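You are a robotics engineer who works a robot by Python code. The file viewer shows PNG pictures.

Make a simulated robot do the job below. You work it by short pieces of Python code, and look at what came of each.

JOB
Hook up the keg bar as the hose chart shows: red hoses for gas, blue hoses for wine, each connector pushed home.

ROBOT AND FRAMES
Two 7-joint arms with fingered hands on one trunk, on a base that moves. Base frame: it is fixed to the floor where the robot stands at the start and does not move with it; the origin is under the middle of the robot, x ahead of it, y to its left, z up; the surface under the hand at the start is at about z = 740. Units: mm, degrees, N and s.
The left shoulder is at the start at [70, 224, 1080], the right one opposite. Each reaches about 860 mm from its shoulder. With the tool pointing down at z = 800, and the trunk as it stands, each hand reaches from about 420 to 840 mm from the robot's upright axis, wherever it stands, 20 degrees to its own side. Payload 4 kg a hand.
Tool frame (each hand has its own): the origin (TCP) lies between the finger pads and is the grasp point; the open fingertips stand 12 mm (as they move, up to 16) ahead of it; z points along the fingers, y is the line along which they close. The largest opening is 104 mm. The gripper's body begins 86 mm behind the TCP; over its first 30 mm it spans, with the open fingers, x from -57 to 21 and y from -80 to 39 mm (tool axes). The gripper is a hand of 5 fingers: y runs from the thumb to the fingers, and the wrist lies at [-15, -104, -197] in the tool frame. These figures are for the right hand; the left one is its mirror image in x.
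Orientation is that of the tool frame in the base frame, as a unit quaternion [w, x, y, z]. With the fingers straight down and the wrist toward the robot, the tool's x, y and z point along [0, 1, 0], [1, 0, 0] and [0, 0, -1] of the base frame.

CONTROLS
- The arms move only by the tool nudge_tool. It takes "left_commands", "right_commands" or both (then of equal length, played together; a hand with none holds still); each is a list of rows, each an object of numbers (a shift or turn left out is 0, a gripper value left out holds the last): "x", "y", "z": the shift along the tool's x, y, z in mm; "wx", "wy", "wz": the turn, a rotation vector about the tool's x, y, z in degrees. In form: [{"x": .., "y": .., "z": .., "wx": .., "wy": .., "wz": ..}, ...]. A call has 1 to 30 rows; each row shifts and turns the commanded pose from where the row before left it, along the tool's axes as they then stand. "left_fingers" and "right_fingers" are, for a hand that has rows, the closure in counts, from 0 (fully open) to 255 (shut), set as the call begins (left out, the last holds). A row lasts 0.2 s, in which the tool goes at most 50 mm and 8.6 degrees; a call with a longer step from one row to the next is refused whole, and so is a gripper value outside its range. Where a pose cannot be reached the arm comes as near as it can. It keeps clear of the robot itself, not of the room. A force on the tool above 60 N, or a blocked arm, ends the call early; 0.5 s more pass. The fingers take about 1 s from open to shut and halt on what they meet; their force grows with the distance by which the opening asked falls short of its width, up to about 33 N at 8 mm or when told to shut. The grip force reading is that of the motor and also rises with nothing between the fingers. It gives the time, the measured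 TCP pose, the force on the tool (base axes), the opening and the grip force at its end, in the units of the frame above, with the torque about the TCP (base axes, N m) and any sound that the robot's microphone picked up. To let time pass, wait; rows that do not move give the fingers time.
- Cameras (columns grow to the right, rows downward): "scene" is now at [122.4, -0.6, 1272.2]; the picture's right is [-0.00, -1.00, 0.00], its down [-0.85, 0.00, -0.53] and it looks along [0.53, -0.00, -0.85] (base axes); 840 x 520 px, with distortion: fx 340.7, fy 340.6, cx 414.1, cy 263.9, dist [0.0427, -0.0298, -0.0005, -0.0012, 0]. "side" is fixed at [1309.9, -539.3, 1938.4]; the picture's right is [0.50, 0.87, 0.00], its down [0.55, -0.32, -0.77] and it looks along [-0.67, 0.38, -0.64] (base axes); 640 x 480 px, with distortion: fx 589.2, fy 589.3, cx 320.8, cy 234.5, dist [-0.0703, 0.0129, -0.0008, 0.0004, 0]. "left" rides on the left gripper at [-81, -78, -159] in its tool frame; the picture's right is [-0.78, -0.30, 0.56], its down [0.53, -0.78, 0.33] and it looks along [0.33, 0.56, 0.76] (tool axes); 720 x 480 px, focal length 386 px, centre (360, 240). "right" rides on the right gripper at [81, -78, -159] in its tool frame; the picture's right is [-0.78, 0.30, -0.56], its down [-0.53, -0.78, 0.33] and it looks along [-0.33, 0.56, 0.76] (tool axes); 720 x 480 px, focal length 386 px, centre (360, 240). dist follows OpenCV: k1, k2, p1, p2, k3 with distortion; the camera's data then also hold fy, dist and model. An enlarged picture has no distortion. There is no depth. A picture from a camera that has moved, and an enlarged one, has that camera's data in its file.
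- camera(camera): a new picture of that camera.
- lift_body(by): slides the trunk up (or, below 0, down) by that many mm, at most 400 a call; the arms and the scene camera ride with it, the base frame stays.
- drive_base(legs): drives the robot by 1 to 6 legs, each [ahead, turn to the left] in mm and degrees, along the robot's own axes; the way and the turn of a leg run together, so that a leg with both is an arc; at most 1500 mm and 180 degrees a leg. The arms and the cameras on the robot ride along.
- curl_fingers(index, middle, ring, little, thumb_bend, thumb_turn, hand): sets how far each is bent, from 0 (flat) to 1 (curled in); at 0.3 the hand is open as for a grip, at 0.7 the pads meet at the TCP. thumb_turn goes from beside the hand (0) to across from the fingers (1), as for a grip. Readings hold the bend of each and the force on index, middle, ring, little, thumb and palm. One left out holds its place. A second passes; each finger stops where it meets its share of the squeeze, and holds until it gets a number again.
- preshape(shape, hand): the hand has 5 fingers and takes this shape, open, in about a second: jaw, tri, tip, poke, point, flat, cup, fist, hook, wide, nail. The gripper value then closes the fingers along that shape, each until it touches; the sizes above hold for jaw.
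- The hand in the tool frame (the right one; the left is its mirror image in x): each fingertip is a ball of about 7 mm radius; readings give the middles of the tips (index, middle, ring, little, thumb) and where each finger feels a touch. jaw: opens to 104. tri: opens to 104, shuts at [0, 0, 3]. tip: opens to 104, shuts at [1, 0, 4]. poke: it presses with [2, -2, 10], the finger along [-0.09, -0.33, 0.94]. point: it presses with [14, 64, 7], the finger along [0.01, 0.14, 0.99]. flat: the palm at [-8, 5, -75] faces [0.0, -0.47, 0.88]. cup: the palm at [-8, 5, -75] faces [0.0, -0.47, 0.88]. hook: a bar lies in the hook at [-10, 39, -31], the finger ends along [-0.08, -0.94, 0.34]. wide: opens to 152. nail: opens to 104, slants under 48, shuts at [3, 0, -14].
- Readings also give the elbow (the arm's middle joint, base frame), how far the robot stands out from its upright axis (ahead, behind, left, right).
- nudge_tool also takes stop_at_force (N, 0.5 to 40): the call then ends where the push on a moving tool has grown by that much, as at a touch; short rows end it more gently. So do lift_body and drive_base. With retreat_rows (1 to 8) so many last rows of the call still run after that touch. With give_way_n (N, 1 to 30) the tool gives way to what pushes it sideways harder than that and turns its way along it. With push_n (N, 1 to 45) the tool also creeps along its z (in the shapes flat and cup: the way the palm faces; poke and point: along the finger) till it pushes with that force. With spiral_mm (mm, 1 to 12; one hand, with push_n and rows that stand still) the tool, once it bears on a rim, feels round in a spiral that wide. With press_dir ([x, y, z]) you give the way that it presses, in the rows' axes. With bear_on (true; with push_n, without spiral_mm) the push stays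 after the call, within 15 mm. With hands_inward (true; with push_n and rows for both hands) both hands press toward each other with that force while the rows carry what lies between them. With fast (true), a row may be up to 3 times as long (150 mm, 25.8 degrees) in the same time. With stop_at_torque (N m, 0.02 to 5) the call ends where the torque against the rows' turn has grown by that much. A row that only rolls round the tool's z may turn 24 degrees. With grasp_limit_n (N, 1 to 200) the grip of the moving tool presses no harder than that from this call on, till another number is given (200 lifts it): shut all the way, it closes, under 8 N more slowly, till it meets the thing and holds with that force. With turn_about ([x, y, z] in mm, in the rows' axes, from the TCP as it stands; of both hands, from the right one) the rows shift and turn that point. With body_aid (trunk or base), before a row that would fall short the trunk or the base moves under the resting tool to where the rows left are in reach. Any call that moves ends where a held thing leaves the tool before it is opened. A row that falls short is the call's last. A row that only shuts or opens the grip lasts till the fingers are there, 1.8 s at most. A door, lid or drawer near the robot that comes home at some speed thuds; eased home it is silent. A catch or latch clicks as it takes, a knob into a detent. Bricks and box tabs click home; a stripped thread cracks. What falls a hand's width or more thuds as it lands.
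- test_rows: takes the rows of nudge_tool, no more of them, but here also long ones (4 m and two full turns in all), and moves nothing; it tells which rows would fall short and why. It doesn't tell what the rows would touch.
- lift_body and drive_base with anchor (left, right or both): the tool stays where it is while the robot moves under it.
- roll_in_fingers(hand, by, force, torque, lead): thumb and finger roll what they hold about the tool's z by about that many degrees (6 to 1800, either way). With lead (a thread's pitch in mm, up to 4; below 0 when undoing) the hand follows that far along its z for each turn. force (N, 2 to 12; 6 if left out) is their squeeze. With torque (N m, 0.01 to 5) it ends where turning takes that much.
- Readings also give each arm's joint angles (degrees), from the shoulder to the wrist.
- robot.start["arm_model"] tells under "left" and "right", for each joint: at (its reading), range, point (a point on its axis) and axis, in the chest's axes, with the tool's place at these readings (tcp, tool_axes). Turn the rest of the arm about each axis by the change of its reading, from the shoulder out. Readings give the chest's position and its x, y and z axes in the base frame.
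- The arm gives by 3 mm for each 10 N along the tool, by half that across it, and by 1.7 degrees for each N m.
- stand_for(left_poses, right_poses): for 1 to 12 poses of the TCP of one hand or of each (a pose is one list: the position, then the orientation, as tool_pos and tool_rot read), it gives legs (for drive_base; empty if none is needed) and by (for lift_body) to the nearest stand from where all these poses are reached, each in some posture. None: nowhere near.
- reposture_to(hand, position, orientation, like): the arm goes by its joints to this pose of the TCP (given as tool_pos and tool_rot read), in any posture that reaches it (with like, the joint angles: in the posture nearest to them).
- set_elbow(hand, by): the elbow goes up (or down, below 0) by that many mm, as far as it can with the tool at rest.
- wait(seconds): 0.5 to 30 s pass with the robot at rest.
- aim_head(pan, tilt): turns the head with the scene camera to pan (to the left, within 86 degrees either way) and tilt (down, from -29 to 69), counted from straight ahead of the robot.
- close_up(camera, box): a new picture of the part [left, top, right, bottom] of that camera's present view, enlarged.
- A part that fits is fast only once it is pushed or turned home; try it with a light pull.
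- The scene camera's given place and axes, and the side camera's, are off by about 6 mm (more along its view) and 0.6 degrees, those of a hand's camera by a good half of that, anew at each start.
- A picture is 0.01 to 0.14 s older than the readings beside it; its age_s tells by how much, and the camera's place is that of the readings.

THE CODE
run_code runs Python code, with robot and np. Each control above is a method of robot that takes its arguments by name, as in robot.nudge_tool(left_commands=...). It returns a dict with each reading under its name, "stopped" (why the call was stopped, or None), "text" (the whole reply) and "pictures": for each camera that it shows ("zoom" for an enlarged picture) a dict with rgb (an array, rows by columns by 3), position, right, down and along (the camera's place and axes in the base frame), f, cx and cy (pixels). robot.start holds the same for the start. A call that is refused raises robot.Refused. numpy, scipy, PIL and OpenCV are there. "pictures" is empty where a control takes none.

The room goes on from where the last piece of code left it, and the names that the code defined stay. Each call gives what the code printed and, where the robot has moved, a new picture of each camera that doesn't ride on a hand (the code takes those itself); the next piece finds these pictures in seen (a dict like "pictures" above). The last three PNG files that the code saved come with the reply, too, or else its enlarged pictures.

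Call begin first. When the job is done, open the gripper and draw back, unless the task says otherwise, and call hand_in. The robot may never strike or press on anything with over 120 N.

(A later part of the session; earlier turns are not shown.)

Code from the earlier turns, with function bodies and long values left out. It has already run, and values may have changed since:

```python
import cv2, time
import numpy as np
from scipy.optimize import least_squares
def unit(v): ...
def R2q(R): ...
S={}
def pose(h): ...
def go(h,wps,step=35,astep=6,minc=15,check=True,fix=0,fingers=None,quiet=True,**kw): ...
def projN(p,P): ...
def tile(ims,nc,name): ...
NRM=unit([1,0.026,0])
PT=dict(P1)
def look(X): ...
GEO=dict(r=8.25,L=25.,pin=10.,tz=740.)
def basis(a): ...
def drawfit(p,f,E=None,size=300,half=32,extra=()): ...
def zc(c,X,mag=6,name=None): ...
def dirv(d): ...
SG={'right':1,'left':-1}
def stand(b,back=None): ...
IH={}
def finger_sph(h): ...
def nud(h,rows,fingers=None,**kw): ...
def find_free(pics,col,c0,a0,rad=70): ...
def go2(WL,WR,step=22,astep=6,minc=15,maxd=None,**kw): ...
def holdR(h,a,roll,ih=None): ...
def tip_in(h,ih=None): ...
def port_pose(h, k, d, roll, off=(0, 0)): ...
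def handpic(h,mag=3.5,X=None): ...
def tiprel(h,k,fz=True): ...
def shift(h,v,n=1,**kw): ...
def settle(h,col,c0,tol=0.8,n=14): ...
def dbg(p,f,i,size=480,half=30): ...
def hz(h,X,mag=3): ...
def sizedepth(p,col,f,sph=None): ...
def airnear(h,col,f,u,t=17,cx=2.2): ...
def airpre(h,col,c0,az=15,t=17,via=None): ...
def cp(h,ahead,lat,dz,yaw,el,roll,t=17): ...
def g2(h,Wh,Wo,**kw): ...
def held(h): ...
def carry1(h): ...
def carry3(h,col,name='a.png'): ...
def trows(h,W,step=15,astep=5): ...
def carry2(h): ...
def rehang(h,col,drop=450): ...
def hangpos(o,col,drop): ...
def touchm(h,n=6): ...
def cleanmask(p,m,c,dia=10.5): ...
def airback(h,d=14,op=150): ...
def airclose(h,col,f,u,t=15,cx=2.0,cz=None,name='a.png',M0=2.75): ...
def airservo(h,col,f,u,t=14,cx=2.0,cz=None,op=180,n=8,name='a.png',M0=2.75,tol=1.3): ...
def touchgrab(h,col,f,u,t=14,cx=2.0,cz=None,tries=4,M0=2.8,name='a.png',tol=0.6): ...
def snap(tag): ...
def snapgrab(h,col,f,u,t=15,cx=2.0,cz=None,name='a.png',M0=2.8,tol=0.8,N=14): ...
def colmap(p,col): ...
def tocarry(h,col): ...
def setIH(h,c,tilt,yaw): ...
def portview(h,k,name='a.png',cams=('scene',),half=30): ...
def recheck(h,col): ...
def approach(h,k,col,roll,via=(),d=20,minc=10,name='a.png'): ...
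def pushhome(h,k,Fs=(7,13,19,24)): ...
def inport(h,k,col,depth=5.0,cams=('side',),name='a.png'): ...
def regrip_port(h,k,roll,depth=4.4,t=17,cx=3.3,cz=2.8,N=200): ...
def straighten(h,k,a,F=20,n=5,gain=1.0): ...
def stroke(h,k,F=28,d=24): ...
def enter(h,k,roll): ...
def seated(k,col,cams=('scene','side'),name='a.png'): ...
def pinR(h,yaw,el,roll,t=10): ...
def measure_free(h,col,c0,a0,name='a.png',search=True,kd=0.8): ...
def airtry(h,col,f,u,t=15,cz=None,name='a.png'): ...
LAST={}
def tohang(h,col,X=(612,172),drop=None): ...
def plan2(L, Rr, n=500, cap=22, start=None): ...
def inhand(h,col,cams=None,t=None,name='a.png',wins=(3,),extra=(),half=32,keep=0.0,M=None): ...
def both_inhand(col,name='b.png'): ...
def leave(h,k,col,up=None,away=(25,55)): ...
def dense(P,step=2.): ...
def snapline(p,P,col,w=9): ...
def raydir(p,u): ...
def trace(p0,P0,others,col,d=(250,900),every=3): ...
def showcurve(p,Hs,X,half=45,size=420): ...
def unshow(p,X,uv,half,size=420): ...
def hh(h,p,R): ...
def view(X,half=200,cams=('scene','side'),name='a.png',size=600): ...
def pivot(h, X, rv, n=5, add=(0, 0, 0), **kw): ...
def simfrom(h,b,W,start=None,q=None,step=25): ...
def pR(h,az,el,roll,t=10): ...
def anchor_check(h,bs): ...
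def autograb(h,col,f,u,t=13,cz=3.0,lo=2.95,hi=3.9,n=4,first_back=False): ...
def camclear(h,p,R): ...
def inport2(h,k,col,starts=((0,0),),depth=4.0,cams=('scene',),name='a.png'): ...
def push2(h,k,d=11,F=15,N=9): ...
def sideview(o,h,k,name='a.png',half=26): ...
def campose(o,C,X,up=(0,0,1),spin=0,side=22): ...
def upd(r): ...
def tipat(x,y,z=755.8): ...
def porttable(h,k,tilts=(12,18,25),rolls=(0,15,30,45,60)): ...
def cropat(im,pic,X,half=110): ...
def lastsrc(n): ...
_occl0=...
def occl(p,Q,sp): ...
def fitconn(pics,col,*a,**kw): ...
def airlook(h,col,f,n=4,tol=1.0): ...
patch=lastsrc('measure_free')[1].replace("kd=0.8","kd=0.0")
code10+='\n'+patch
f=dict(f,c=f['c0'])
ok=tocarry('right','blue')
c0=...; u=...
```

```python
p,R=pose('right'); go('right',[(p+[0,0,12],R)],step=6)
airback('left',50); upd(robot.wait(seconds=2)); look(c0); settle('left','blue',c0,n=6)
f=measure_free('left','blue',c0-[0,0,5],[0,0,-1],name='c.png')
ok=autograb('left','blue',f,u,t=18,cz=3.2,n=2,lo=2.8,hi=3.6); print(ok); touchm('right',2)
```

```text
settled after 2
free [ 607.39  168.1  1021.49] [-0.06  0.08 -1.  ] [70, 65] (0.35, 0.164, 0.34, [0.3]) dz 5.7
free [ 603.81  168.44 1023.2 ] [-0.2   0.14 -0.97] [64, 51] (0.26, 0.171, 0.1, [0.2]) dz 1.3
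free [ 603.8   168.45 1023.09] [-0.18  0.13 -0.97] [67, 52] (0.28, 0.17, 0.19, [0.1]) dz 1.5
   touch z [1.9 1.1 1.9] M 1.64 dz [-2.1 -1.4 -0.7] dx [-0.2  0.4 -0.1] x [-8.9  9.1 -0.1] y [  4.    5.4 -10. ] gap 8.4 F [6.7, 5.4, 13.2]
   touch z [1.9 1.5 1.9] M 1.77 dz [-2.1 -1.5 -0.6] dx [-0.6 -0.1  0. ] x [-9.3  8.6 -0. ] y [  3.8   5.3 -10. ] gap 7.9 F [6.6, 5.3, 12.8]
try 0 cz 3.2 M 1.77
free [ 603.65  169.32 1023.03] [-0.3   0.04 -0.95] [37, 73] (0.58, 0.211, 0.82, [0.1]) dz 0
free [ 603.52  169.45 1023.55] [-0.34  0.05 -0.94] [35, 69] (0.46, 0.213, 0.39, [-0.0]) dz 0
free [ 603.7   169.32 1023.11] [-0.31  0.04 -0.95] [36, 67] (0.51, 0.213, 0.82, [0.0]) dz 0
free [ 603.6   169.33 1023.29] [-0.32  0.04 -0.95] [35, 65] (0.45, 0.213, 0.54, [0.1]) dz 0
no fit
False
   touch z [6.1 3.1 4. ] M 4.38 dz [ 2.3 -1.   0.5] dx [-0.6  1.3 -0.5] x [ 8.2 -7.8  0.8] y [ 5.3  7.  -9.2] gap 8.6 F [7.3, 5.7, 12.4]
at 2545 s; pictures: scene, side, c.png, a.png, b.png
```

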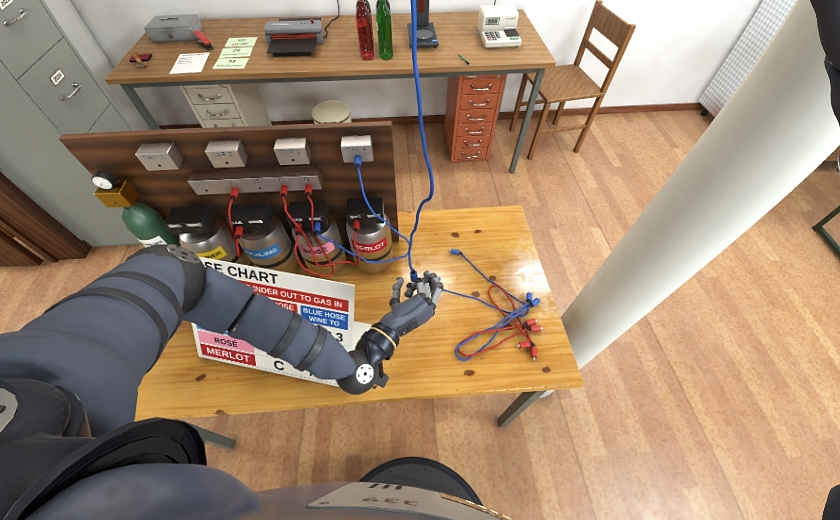

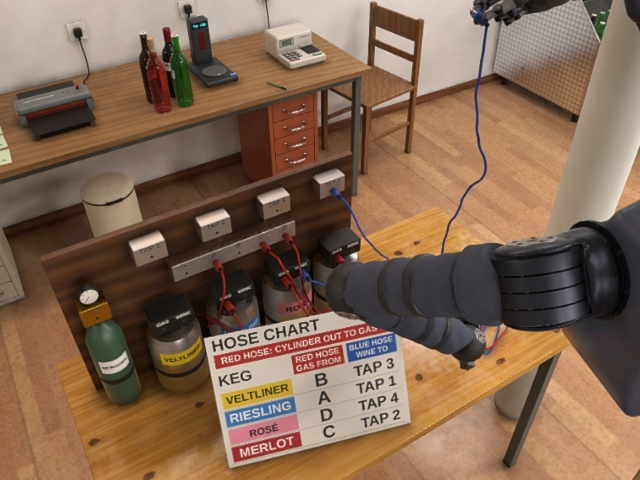

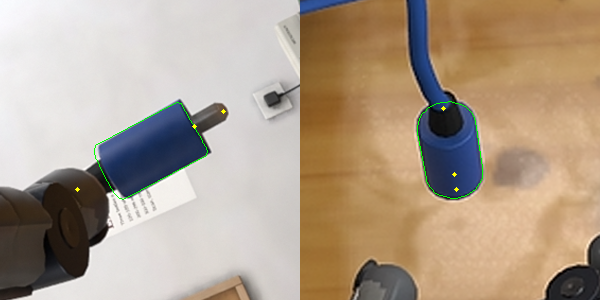

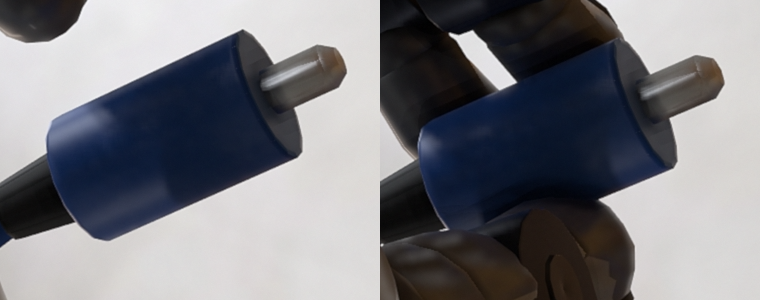

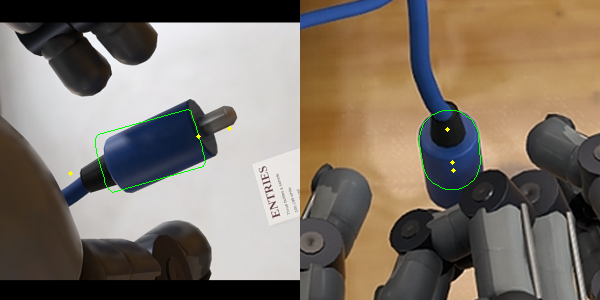

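```python
patch='''
_TH=np.linspace(0,2*np.pi,28,endpoint=False)
def colmap2(p,col):
    if col=='red':
        q=dict(p); q.pop('mask',None); return colmap(q,col)
    im=np.asarray(p['rgb']).astype(np.float32); R_,B_=im[...,0],im[...,2]; v=(B_-R_)/(B_+R_+25)
    return np.clip((v-0.06)/0.16,0,1)
def rprep(p,col,c,sph,s=4.0,half=32):
    k=p['f']/((c-p['position'])@p['along']); u=projN(p,c); z=s/k; n=int(2*half*s)
    M=np.float32([[z,0,n/2-z*u[0]],[0,z,n/2-z*u[1]]]); m=colmap2(p,col).astype(np.float32)
    if z<0.8: m=cv2.GaussianBlur(m,(0,0),0.45/z)
    m=cv2.warpAffine(m,M,(n,n),flags=cv2.INTER_LINEAR); W=cv2.warpAffine(np.ones(np.asarray(p['rgb']).shape[:2],np.float32),M,(n,n))
    if sph is not None:
        g=np.stack(np.meshgrid(np.arange(0,n,2.),np.arange(0,n,2.)),-1).reshape(-1,2); Q=(g-n/2)/z+u
        o=_occl0(p,Q,(sph[0],sph[1],c)).reshape(n//2,n//2).astype(np.float32); W=W*(1-cv2.resize(o,(n,n)))
    return dict(p=p,m=m,W=W,u=u,z=z,n=n,s=s)
def rrender(D,c,a):
    p=D['p']; r,L=GEO['r'],GEO['L']; e1,e2=basis(a); ring=np.cos(_TH)[:,None]*e1+np.sin(_TH)[:,None]*e2; n=D['n']
    def poly(parts):
        U=(projN(p,np.vstack([c+a*s+ring*rr for s,rr in parts]))-D['u'])*D['z']+n/2
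        H=cv2.convexHull(np.round((U*2+0.5)*16).astype(np.int32)); im=np.zeros((2*n,2*n),np.uint8); cv2.fillConvexPoly(im,H,255,cv2.LINE_8,4)
        return cv2.resize(im,(n,n),interpolation=cv2.INTER_AREA).astype(np.float32)/255
    rr=r-0.08; body=poly(((L/2,rr-0.7),(L/2-0.7,rr),(-L/2+0.7,rr),(-L/2,rr-0.7))); cp_=np.array(p['position'])
    if (cp_-c)@a>L/2:
        F=poly(((L/2,r-0.7),)); pin=poly(((L/2,2.5),(L/2+8,2.5))); F=F*(1-pin); w=F*D['W']; al=float((w*D['m']).sum()/(w.sum()+1e-6))
        body=(body-F*(1-al))*(1-pin)
    elif (cp_-c)@a<-L/2: body=body*(1-poly(((-L/2,4.5),(-L/2-9,3.3))))
    return body
def rfit(pics,col,c,a,sph=None,prior=None,sigs=(2.0,1.0,0.5),free=1.0,starts=None):
    c=np.array(c,float); a=unit(a); Ds=[rprep(p,col,c,sph) for p in pics]; c00,a00=c.copy(),a.copy(); ne=len(pics)-1
    v0=unit(c-pics[0]['position']); Ns=[unit(np.cross(v0,unit(c-p['position']))) for p in pics[1:]]
    def run(c,a,sigs):
        off=np.zeros(ne)
        for sg in sigs:
            e1,e2=basis(a); st=2 if sg<0.9 else 4; Ws=[]
            for D in Ds:
                b=rrender(D,c,a); near=cv2.dilate((b>0.02).astype(np.uint8),cv2.getStructuringElement(cv2.MORPH_ELLIPSE,(int((4*sg+3)*D['s'])|1,)*2)).astype(np.float32); W=D['W']*near
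                U=(projN(D['p'],np.array([c-a*(GEO['L']/2+9),c-a*(GEO['L']/2+30)]))-D['u'])*D['z']+D['n']/2
                hm=np.ones_like(W); cv2.line(hm,tuple(U[0].astype(int).tolist()),tuple(U[1].astype(int).tolist()),0,int(9*D['s'])); Ws.append(W*hm)
            def un(x): return c+x[:3],unit(a+x[3]*e1/12+x[4]*e2/12),off+x[5:]
            def res(x):
                cc,aa,oo=un(x); out=[]
                for i,(D,W) in enumerate(zip(Ds,Ws)):
                    d=(rrender(D,cc+(Ns[i-1]*oo[i-1] if i else 0),aa)-D['m'])*W
                    out.append(cv2.GaussianBlur(d,(0,0),sg*D['s']*0.6)[::st,::st].ravel()*st/D['s'])
                pr=list((cc-c00)*0.02)+list((aa-a00)*0.4)+list(oo*0.15/free)
                if prior: pr+=list(np.array(prior(cc,aa)))
                return np.r_[np.concatenate(out),pr]
            hh=sg*0.35
            jac=lambda x:np.stack([(res(x+d)-res(x-d))/(2*hh) for d in np.eye(5+ne)*hh],1)
            s=least_squares(res,np.zeros(5+ne),jac=jac,max_nfev=7,x_scale=2.0); c,a,off=un(s.x)
        return 2*s.cost,c,a,off
    best=min([run(cc,aa,sigs) for cc,aa in (starts or [(c,a)])],key=lambda t:t[0]); e,c,a,off=best
    vis=[int(100*(rrender(D,c,a)*D['W']).sum()/(rrender(D,c,a).sum()+1e-6)) for D in Ds]
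    for i in range(ne): pics[i+1]['position']=np.array(pics[i+1]['position'])-Ns[i]*off[i]
    return dict(c=c,a=a,r=GEO['r'],L=GEO['L'],n=vis,rms=(round(float(e),1),0.1,0,np.round(off,1).tolist()),cost=e)
'''
exec(patch); code10+=patch
import time
c1=np.array([603.6,169.3,1022.]); pics=[hz('left',c1,3.5),zc('scene',c1,mag=6)]
for a_ in ([0,0,-1],[-0.3,0.04,-0.95]):
    t0=time.time(); P_=[dict(p) for p in pics]; g=rfit(P_,'blue',c1,np.array(a_,float),sph=finger_sph('left')); print(g['c'],g['a'],g['n'],g['rms'],round(time.time()-t0,1))
tile([drawfit(p,g,half=30,size=400) for p in P_],2,'a.png')
```

```text
[ 603.21  169.42 1020.93] [-0.08  0.08 -0.99] [100, 100] (38.9, 0.1, 0, [-0.2]) 0.5
[ 603.23  169.4  1020.92] [-0.08  0.08 -0.99] [100, 100] (38.8, 0.1, 0, [-0.2]) 0.6
at 2545 s; pictures: a.png
```

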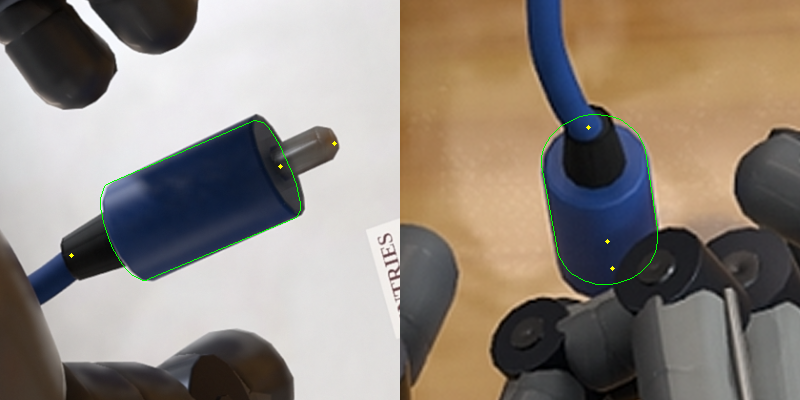

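```python
patch=lastsrc('rprep')[1].replace("    return dict(p=p","""    if p.get('grey'):
        im=cv2.GaussianBlur(cv2.warpAffine(np.asarray(p['rgb']).astype(np.float32),M,(n,n),flags=cv2.INTER_LINEAR),(0,0),0.7); mx,mn=im.max(2),im.min(2)
        g=(((mx-mn)<0.25*mx+6)&(mx<175)).astype(np.uint8); g=cv2.morphologyEx(g,cv2.MORPH_OPEN,cv2.getStructuringElement(cv2.MORPH_ELLIPSE,(7,7)))
        W=W*(1-cv2.dilate(g,np.ones((3,3),np.uint8)))
    return dict(p=p""")+'''
def measure_free(h,col,c0,a0,name='a.png',search=True):
    c0=np.array(c0,float); pics=[hz(h,c0,2 if search else 3.5),dict(zc('scene',c0,mag=4 if search else 6),grey=1)]
    if search:
        q=dict(pics[1]); q['mask']=cleanmask(q,colmap(q,col),c0); c=find_free([pics[0],q],col,c0,a0)
    else: c=c0
    f=rfit(pics,col,c,a0,sph=finger_sph(h),sigs=(3.0,1.5,0.8,0.5) if search else (2.0,1.0,0.5))
    f['ims']=[drawfit(p,f,half=36) for p in pics]; f['pics']=pics; f['c0']=f['c'].copy()
    print('free',f['c'],f['a'],f['n'],f['rms'])
    if name: tile(f['ims'],len(pics),name)
    return f
def airlook(h,col,f,n=4,tol=1.0):
    last=None
    for i in range(n):
        nud(h,[{}]*3,183); nud(h,[{}]*2,150); upd(robot.wait(seconds=1.2))
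        g=measure_free(h,col,f['c'],f['a'],name=None,search=False)
        good=min(g['n'])>30 and g['cost']<45
        if good and last is not None and np.linalg.norm(g['c0']-last['c0'])<tol and np.linalg.norm(g['a']-last['a'])<0.08:
            return dict(g,c=(g['c']+last['c'])/2,a=unit(g['a']+last['a']),ok=True)
        last=g if good else None
        if good: f=g
    return dict(g,ok=False)
'''
exec(patch); code10+='\n'+patch
g=measure_free('left','blue',c1,[0,0,-1],name=None,search=False); tile([drawfit(p,g,half=30,size=400) for p in g['pics']],2,'a.png')
g2_=measure_free('left','blue',c1+[8,5,6],[0,0,-1],name=None,search=True)
```

```text
free [ 604.29  168.68 1019.75] [ 0.03  0.07 -1.  ] [100, 74] (6.0, 0.1, 0, [-1.3])
free [ 604.12  168.69 1019.7 ] [ 0.03  0.07 -1.  ] [100, 73] (7.6, 0.1, 0, [-1.2])
at 2545 s; pictures: a.png
```

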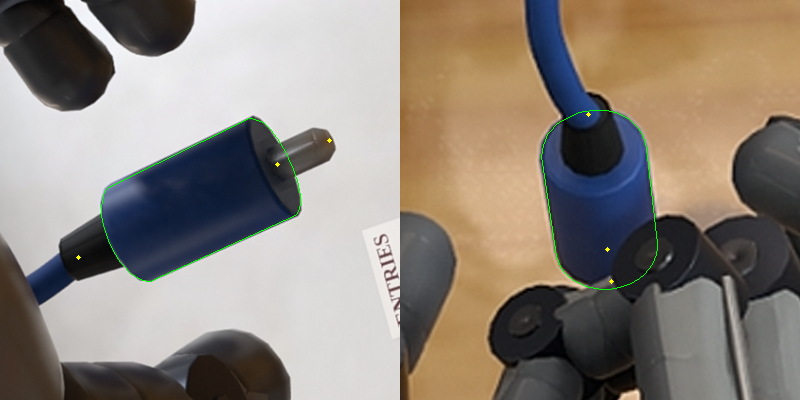

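```python
ok=autograb('left','blue',g,u,t=18,cz=3.5,n=2,lo=2.8,hi=3.7); print(ok); touchm('right',2)
```

```text
free [ 605.37  168.82 1020.1 ] [ 0.1   0.04 -0.99] [100, 25] (2.4, 0.1, 0, [-0.7])
free [ 605.35  168.81 1020.1 ] [ 0.1   0.04 -0.99] [100, 24] (2.4, 0.1, 0, [-0.7])
free [ 605.32  168.83 1020.11] [ 0.1   0.04 -0.99] [100, 25] (2.4, 0.1, 0, [-0.7])
free [ 605.36  168.81 1020.09] [ 0.1   0.04 -0.99] [99, 23] (2.5, 0.1, 0, [-0.7])
no fit
False
   touch z [4.9 3.6 4.2] M 4.25 dz [ 1.8 -0.8  1.2] dx [-0.4  0.5 -0.6] x [ 8.6 -8.7 -0.4] y [ 4.4  5.8 -9.6] gap 9.4 F [6.5, 6.6, 13.0]
at 2561 s; pictures: scene, side, b.png
```

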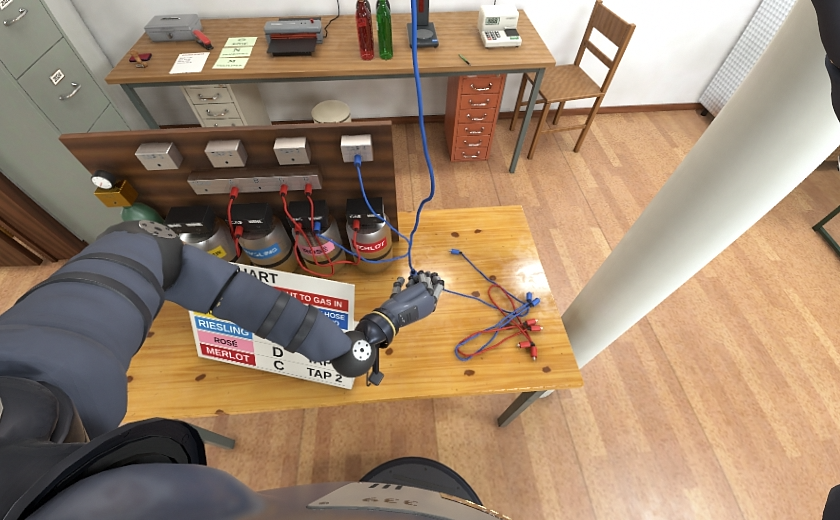

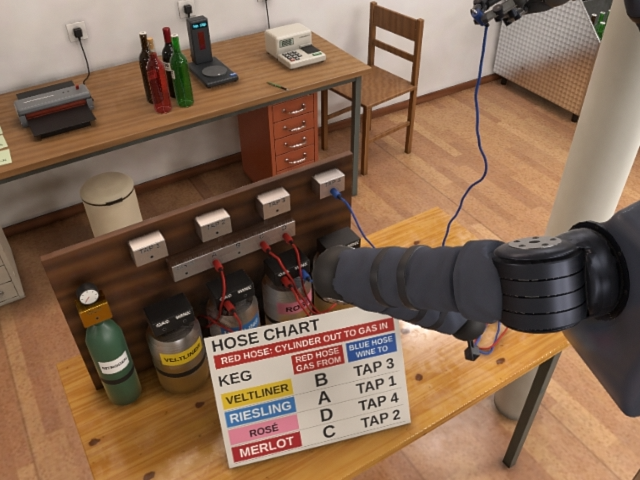

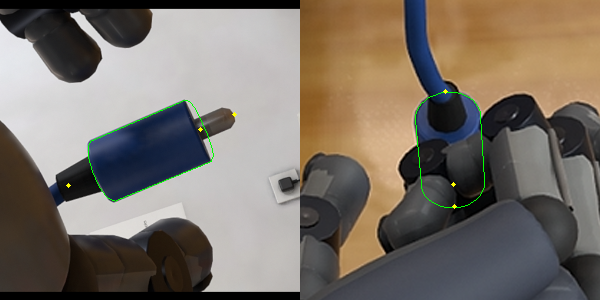

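```python
patch=lastsrc('airlook')[1].replace("min(g['n'])>30","min(g['n'])>15"); exec(patch); code10+='\n'+patch
g1=LAST['g']; g3=dict(g1,c=(g1['c']+g['c'])/2,a=unit(g1['a']+g['a']*2))
ok=snapgrab('left','blue',g3,u,t=18,cz=3.5); print(ok); touchm('right',2)
```

```text
touch z [5.  2.2 2.9] M 3.39 dz [ 0.5 -1.  -0.5] dx [ 0.2 -2.  -1.7] x [-7.8  7.1 -0.8] y [ 7.1  7.8 -8.2] gap 9.5 F [7.2, 6.5, 13.8]
True
   touch z [4.6 2.6 4. ] M 3.70 dz [ 0.1 -1.8  0.8] dx [ 0.4  0.2 -2.1] x [ 8.7 -9.  -0.4] y [ 5.2  6.5 -9.2] gap 8.6 F [6.6, 6.6, 13.3]
at 2567 s; pictures: scene, side, a.png
```

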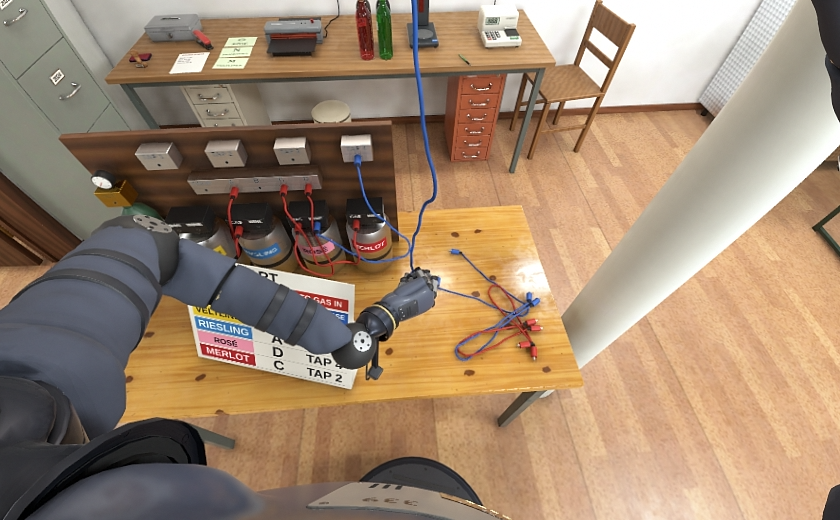

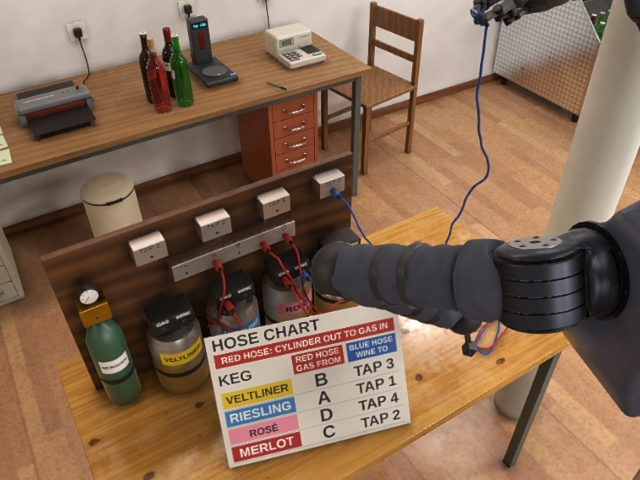

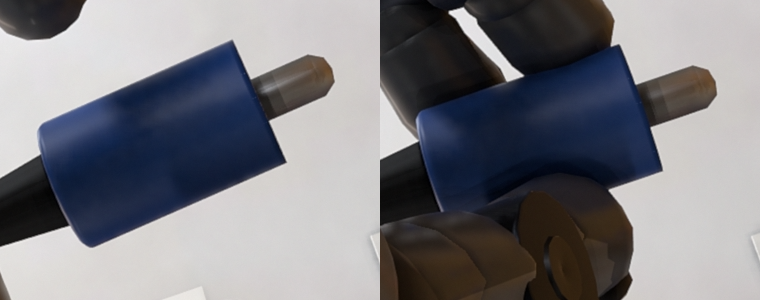

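```python
patch='''
if '_inhand0' not in globals(): _inhand0=inhand
def inhand(h,col,cams=None,t=None,name='a.png',wins=None,extra=(),half=32,keep=0.0,M=None):
    q,p,R=handpic(h); sg=SG[h]; S[h+'_tool_pos']=p.tolist(); S[h+'_tool_rot']=R2q(R)
    c0,a0=IH[h]; c,a=p+R@c0,R@a0; cams=cams or ('scene',)
    pics=[dict(q,grey=1)]+[dict(zc(k,c,mag=6 if k in('scene','side') else 4),grey=1) for k in cams if k!=h]
    ft=np.array(S[h+'_fingertips'],float); zm=3. if M is None else 1.5+(M-2.7)*2.7; mid=np.array([0,(ft[0,1]+ft[1,1])/4+ft[4,1]/2+0.6,zm])
    def prior(cc,aa):
        ci,ai=R.T@(cc-p),R.T@aa; d=ci-mid; return np.r_[(d-ai*(d@ai))*(0.15 if M is None else 0.3),(ci-c0)*keep*2,(ai-a0)*keep*30]
    f=rfit(pics,col,c,a,sph=finger_sph(h),prior=prior); ci,ai=R.T@(f['c']-p),R.T@f['a']; IH[h]=(ci,ai)
    print(h,'c',ci,'tilt',round(np.degrees(np.arctan2(ai[2],sg*ai[0])),1),'yaw',round(np.degrees(np.arcsin(ai[1])),1),'tip',tip_in(h),f['n'],f['rms'])
    f['ims']=[drawfit(q,f,extra=extra,half=half) for q in pics]
    if name: tile(f['ims'],len(pics),name)
    f['pics']=pics; return f
'''
exec(patch); code10+=patch
ok=tocarry('left','blue'); print(ok)
```

```text
touch z [5.2 1.8 1.8] M 2.92 dz [ 0.7 -1.5 -1.5] dx [-0.3 -2.  -1.8] x [-8.3  7.1 -1. ] y [ 6.8  8.  -8.3] gap 9.5 F [7.1, 6.5, 13.7]
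   touch z [5.8 3.4 3.8] M 4.33 dz [ 1.8 -1.   0.7] dx [-1.4  0.1 -1.6] x [ 6.7 -8.   0. ] y [ 5.8  6.  -9. ] gap 7.9 F [7.2, 6.8, 12.9]
   touch z [4.5 1.6 1.9] M 2.68 dz [ 0.5 -1.6 -1.5] dx [-0.1 -1.6 -2.1] x [-8.   7.5 -1.2] y [ 7.   7.8 -8.5] gap 9.5 F [7.4, 6.3, 13.5]
   touch z [4.6 2.8 3.8] M 3.72 dz [ 1.2 -1.5  2. ] dx [-0.2 -0.7  0.8] x [ 8.9 -8.8  1.3] y [ 5.2  5.6 -8.8] gap 8.6 F [7.1, 6.6, 13.0]
   gap 9.5 F [7.4, 6.4, 0.1, 0.0, 13.6, 0.0] d [[0.2, -4.2, 0.1], [-1.2, -3.7, -0.9], [-2.1, 4.2, -1.5]] touch [[-7.7, 7.1, 4.1], [7.9, 8.1, 2.3], [-1.2, -8.5, 1.9]]
   gap 7.9 F [6.3, 6.1, 0.0, 0.1, 12.5, 0.0] d [[-1.0, -4.0, 0.5], [0.8, -5.5, -0.1], [1.0, 4.2, 1.1]] touch [[8.6, 4.7, 4.6], [-8.0, 5.5, 3.2], [0.8, -9.6, 3.7]]
left c [-2.09 -0.01  3.46] tilt 20.6 yaw -6.1 tip [-22.51  -2.36  11.15] [79, 13] (13.2, 0.1, 0, [0.3])
right c [ 0.75 -3.28  5.94] tilt 17.5 yaw -20.8 tip [ 20.31 -11.09  12.11] [57, 18] (33.4, 0.1, 0, [1.6])
True
at 2588 s; pictures: scene, side, a.png
```

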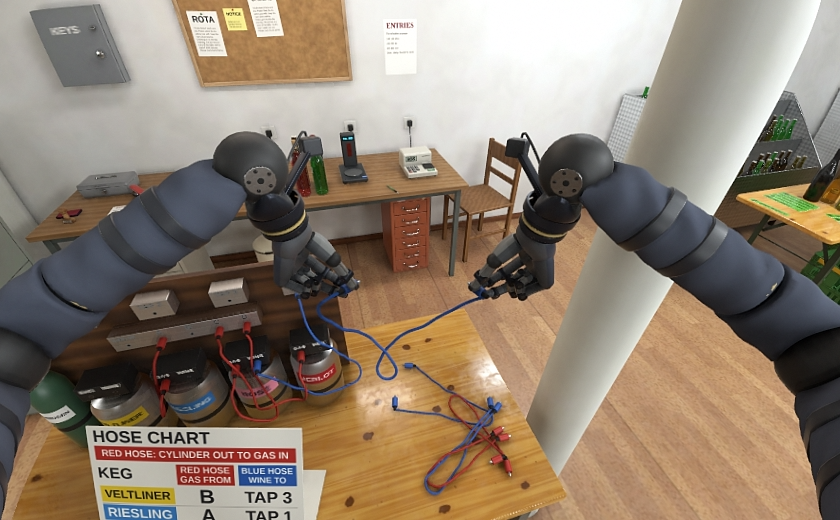

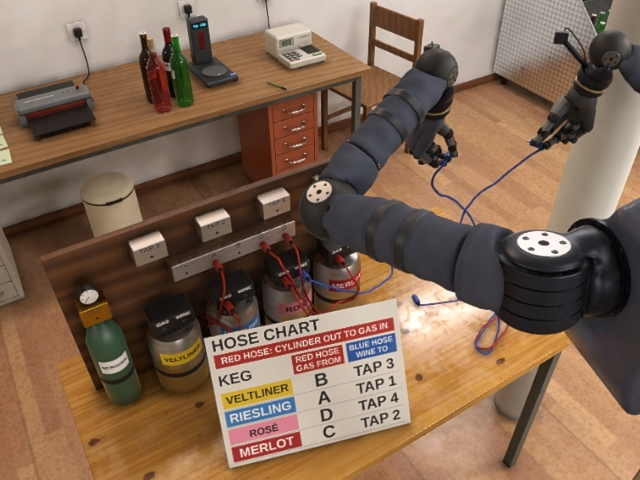

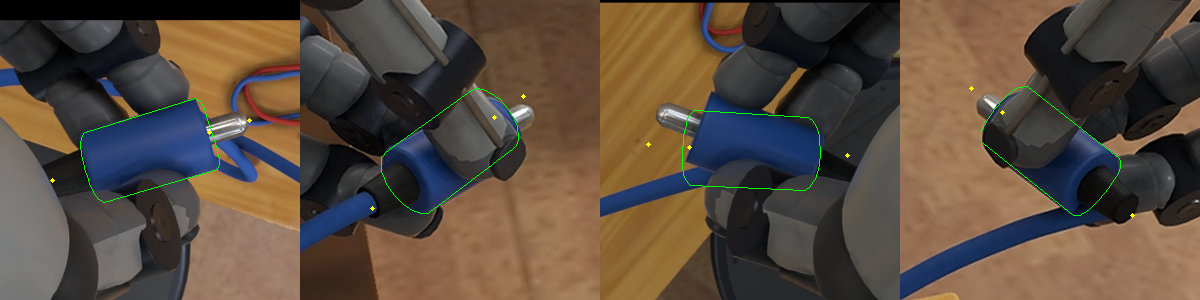

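```python
inhand_r=inhand; inhand=_inhand0; code10+='\ninhand_r=inhand; inhand=_inhand0\n'
setIH('right',[0.5,-1.5,4.5],17,-3); both_inhand('blue')
bb=plan2(('VW',45),('T3',35))
```

```text
touch z [5.1 1.6 2.2] M 2.99 dz [ 1.1 -1.6 -1.2] dx [-0.  -2.  -2.3] x [-7.9  7.1 -1.4] y [ 7.2  8.  -7.8] gap 9.5 F [7.3, 6.5, 13.4]
left c [-1.54  0.24  3.45] tilt 24.9 yaw -4.6 tip [-21.38  -1.51  12.67] [48, 13] (0.19, 0.066, 0.18, [-1.0])
   touch z [5.  2.9 4. ] M 3.97 dz [ 1.2 -1.5  1. ] dx [-0.8 -0.3 -0.1] x [ 8.  -9.1  0.2] y [ 4.9  5.9 -9.1] gap 8.6 F [6.7, 6.2, 12.8]
right c [ 0.3  -1.83  5.3 ] tilt 17.7 yaw -2.3 tip [21.19 -2.73 11.97] [19, 13] (0.2, 0.093, 0.73, [-1.6])
stand [1020. -238.  182. 1400.] [(29, [34, 19, -40, 80, 29, -80, 143]), (29, [26, 19, -35, 89, 24, -84, 143]), (27, [71, 29, -70, 74, 60, -88, 143]), (23, [69, 34, -70, 85, 60, -90, 149])]
at 2592 s; pictures: scene, side, b.png
```

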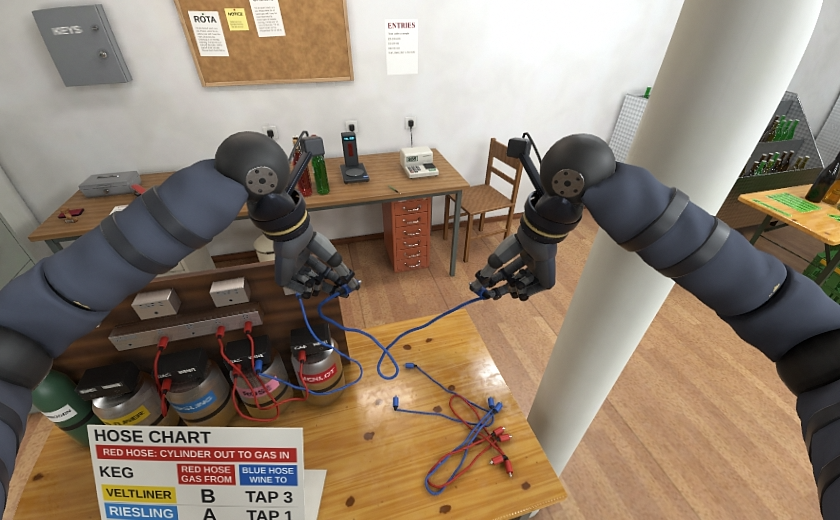

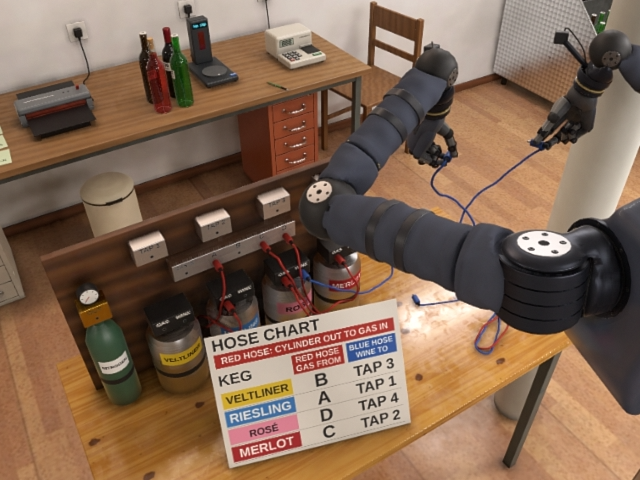

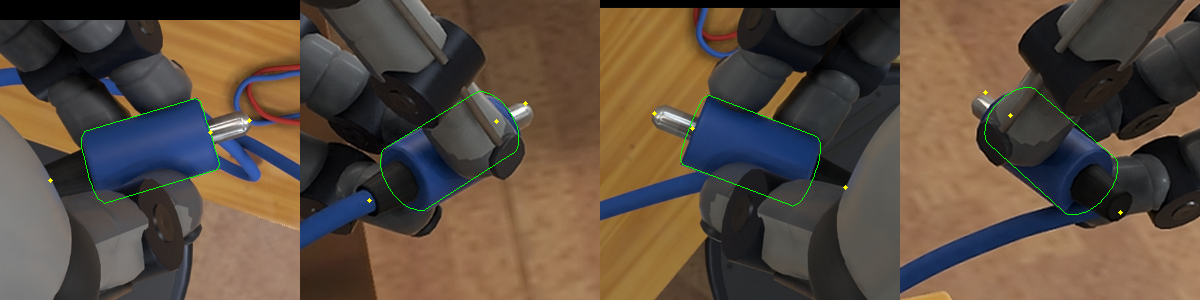

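```python
stand(bb); touchm('left',2); touchm('right',2)
WR=[port_pose('right','T3',80,35,off=(0,50))]; WL=[(np.array([490,-370,1200.]),holdR('left',dirv(172),45))]
r=go2(WL,WR,step=18,minc=20); touchm('left',2); touchm('right',2); look(PT['T3']); view([420,-220,1100],half=200,cams=('scene',))
```

```text
drive clear [(179, False), (133, True)] end 160
base [1007.6, -233.2, -179.3]
   touch z [3.8 2.3 2. ] M 2.70 dz [ 0.6 -1.  -1. ] dx [-0.5 -0.3 -1.1] x [-7.8  8.2 -0.6] y [ 6.8  7.4 -7.9] gap 10.0 F [7.7, 6.2, 13.5]
   touch z [4.8 3.1 3.9] M 3.92 dz [ 0.5 -0.4  0.6] dx [-1.5  0.3 -1.5] x [ 7.  -9.4 -1.5] y [ 5.   7.2 -9. ] gap 8.6 F [6.6, 6.6, 13.0]
   touch z [4.4 2.5 2.2] M 3.03 dz [ 1.1 -0.8 -0.5] dx [-0.3 -0.4 -0.6] x [-7.6  8.2 -0. ] y [ 7.   7.8 -8. ] gap 10.0 F [7.6, 6.0, 13.4]
   touch z [5.2 3.  3.8] M 4.00 dz [ 0.8 -0.4  0.5] dx [-1.4  1.  -0.5] x [ 7.2 -8.6 -0.5] y [ 4.9  7.  -9.2] gap 8.6 F [6.7, 6.7, 13.0]
at 2609 s; pictures: scene, side, a.png
```

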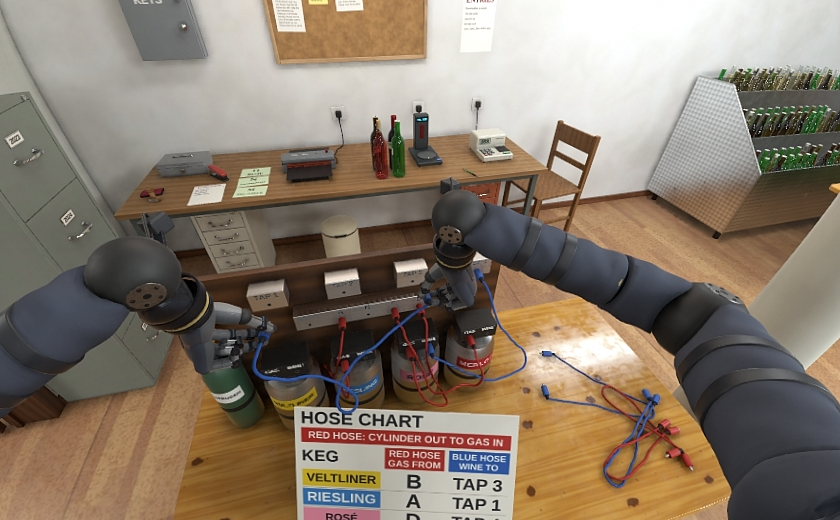

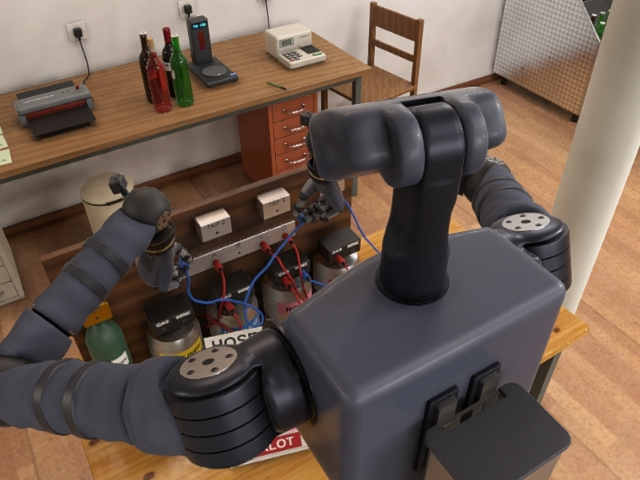

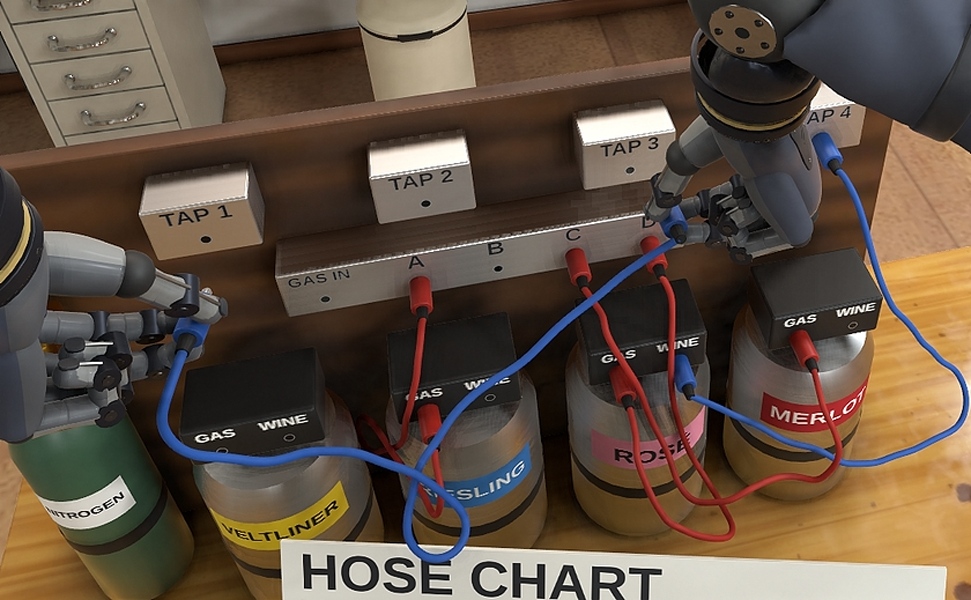

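```python
h,k,ro='right','T3',35
approach(h,k,'blue',ro,name='b.png'); ims=portview(h,k,name='a.png',cams=('scene','side')); touchm('left',2); touchm('right',2)
```

```text
t 2611.7 stopped None base [1012.4 -231.2 -179.3 1400.3]
  right [374.3, -95.3, 1119.6] [-0.134, 0.052, 0.945, -0.295] F [-0.6, -0.2, -1.3] gap 8.6 grip 14.0 q [68.0, 30.0, -68.0, 83.0, 58.0, -92.0, 148.0]
right c [ 0.85 -1.52  5.22] tilt 18.6 yaw -3.9 tip [21.61 -3.03 12.2 ] [21] (0.13, 0.031, 0.29, [])
  kept the old in-hand pose 0.6
(array([20.22, -0.01,  0.37]), array([-0.18, -0.3 ]))
   touch z [4.3 1.6 1.8] M 2.58 dz [ 1.  -1.6 -1.3] dx [-0.4 -0.5 -1.1] x [-7.7  8.  -1.2] y [ 7.2  7.2 -8.1] gap 9.6 F [8.1, 5.5, 13.0]
   touch z [4.8 3.6 4.1] M 4.13 dz [0.5 0.1 0.8] dx [-1.   1.4 -0.1] x [ 7.6 -8.3 -0.1] y [ 5.2  6.2 -8.9] gap 8.6 F [6.7, 6.8, 13.0]
at 2613 s; pictures: scene, side, a.png
```

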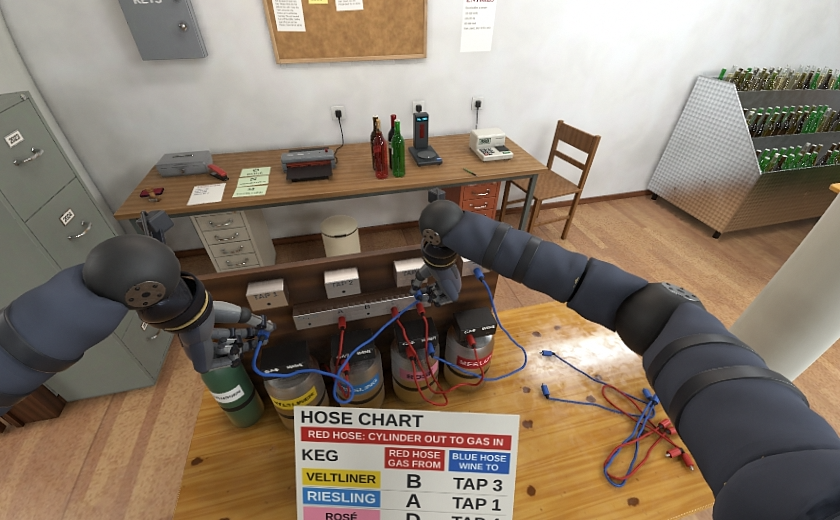

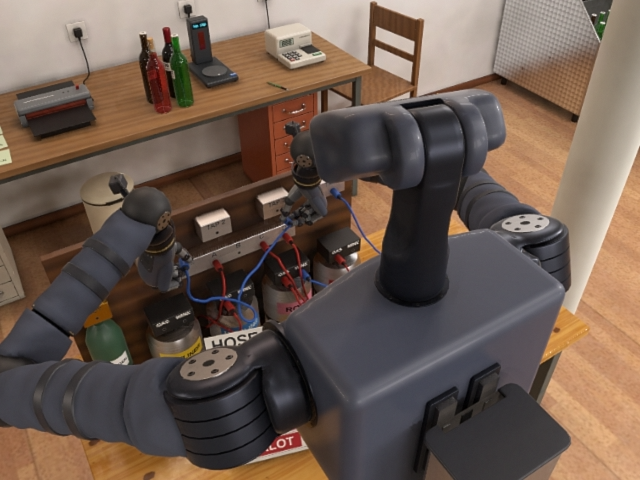

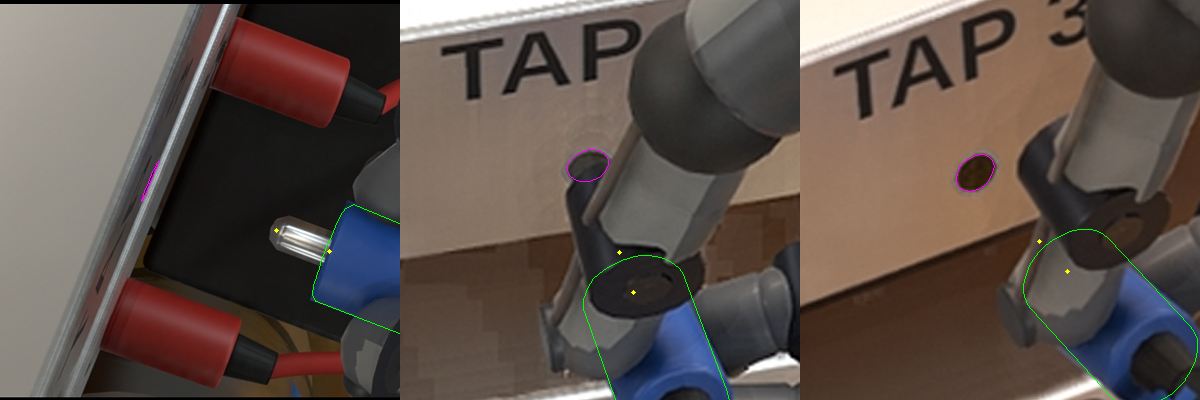

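```python
ok=enter(h,k,ro); print(ok)
if ok:
    sn=stroke(h,k,F=16,d=14); print(sn); portview(h,k,name='b.png',cams=('scene','side')); touchm(h,2)
touchm('left',2)
```

```text
aligned [ 3.8  -1.8  -0.32]
aligned [ 3.75  0.04 -1.07]
feel [-0.93  0.96 -0.21] [0.36 0.28] [1.4, 0.1, -0.4] True
7 [] [6.9, 0.5, 0.7] [-0.62  1.43  0.39]
   touch z [5.2 2.7 4.3] M 4.07 dz [ 0.7 -2.2  1.2] dx [-1.5  0.7  0.3] x [ 7.7 -7.  -0.9] y [ 3.9  6.5 -9.7] gap 6.1 F [8.1, 11.7, 19.7]
False
   touch z [5.  1.5 1.8] M 2.77 dz [ 1.1 -2.9 -1.2] dx [ 1.5 -0.5 -1. ] x [-8.  7. -1.] y [ 7.2  8.2 -8.4] gap 9.1 F [8.0, 6.3, 13.7]
at 2621 s; pictures: scene, side, a.png
```

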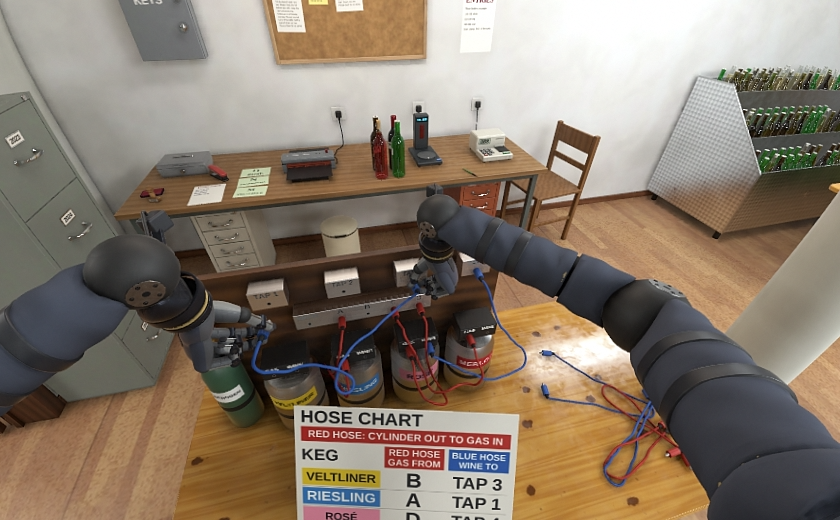

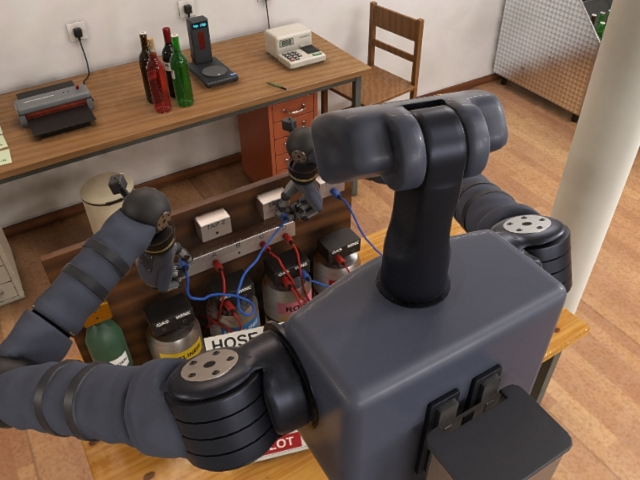

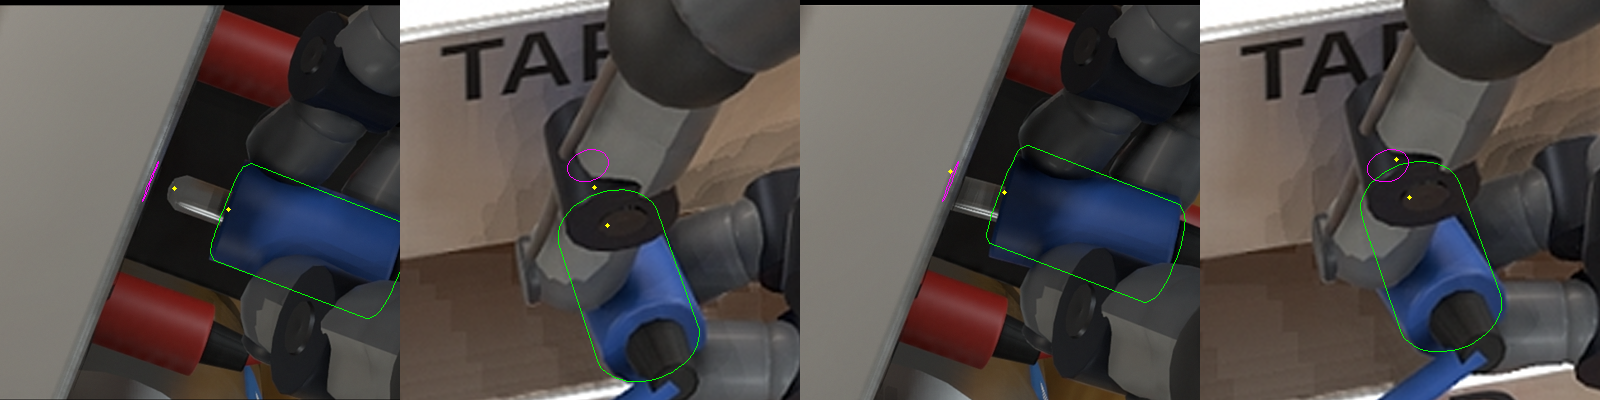

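```python
shift(h,NRM*12,n=3); nud(h,[{}]*2); M=touchm(h,4); print(tiprel(h,k)[0])
f=inhand(h,'blue',M=M,cams=('scene','side'),name='a.png',extra=[PT[k]])
```

```text
touch z [4.9 2.9 4.2] M 4.02 dz [ 0.7 -1.1  1.1] dx [ 0.3  0.7 -1.7] x [ 8.  -8.   0.2] y [ 5.3  5.8 -8.7] gap 5.6 F [9.0, 9.4, 18.4]
[ 8.09  2.07 -1.05]
right c [ 0.31 -1.22  7.02] tilt 24.3 yaw 1.0 tip [20.31 -0.84 16.07] [36, 17, 27] (0.33, 0.134, 0.4, [-0.9, -0.5])
at 2624 s; pictures: scene, side, a.png
```

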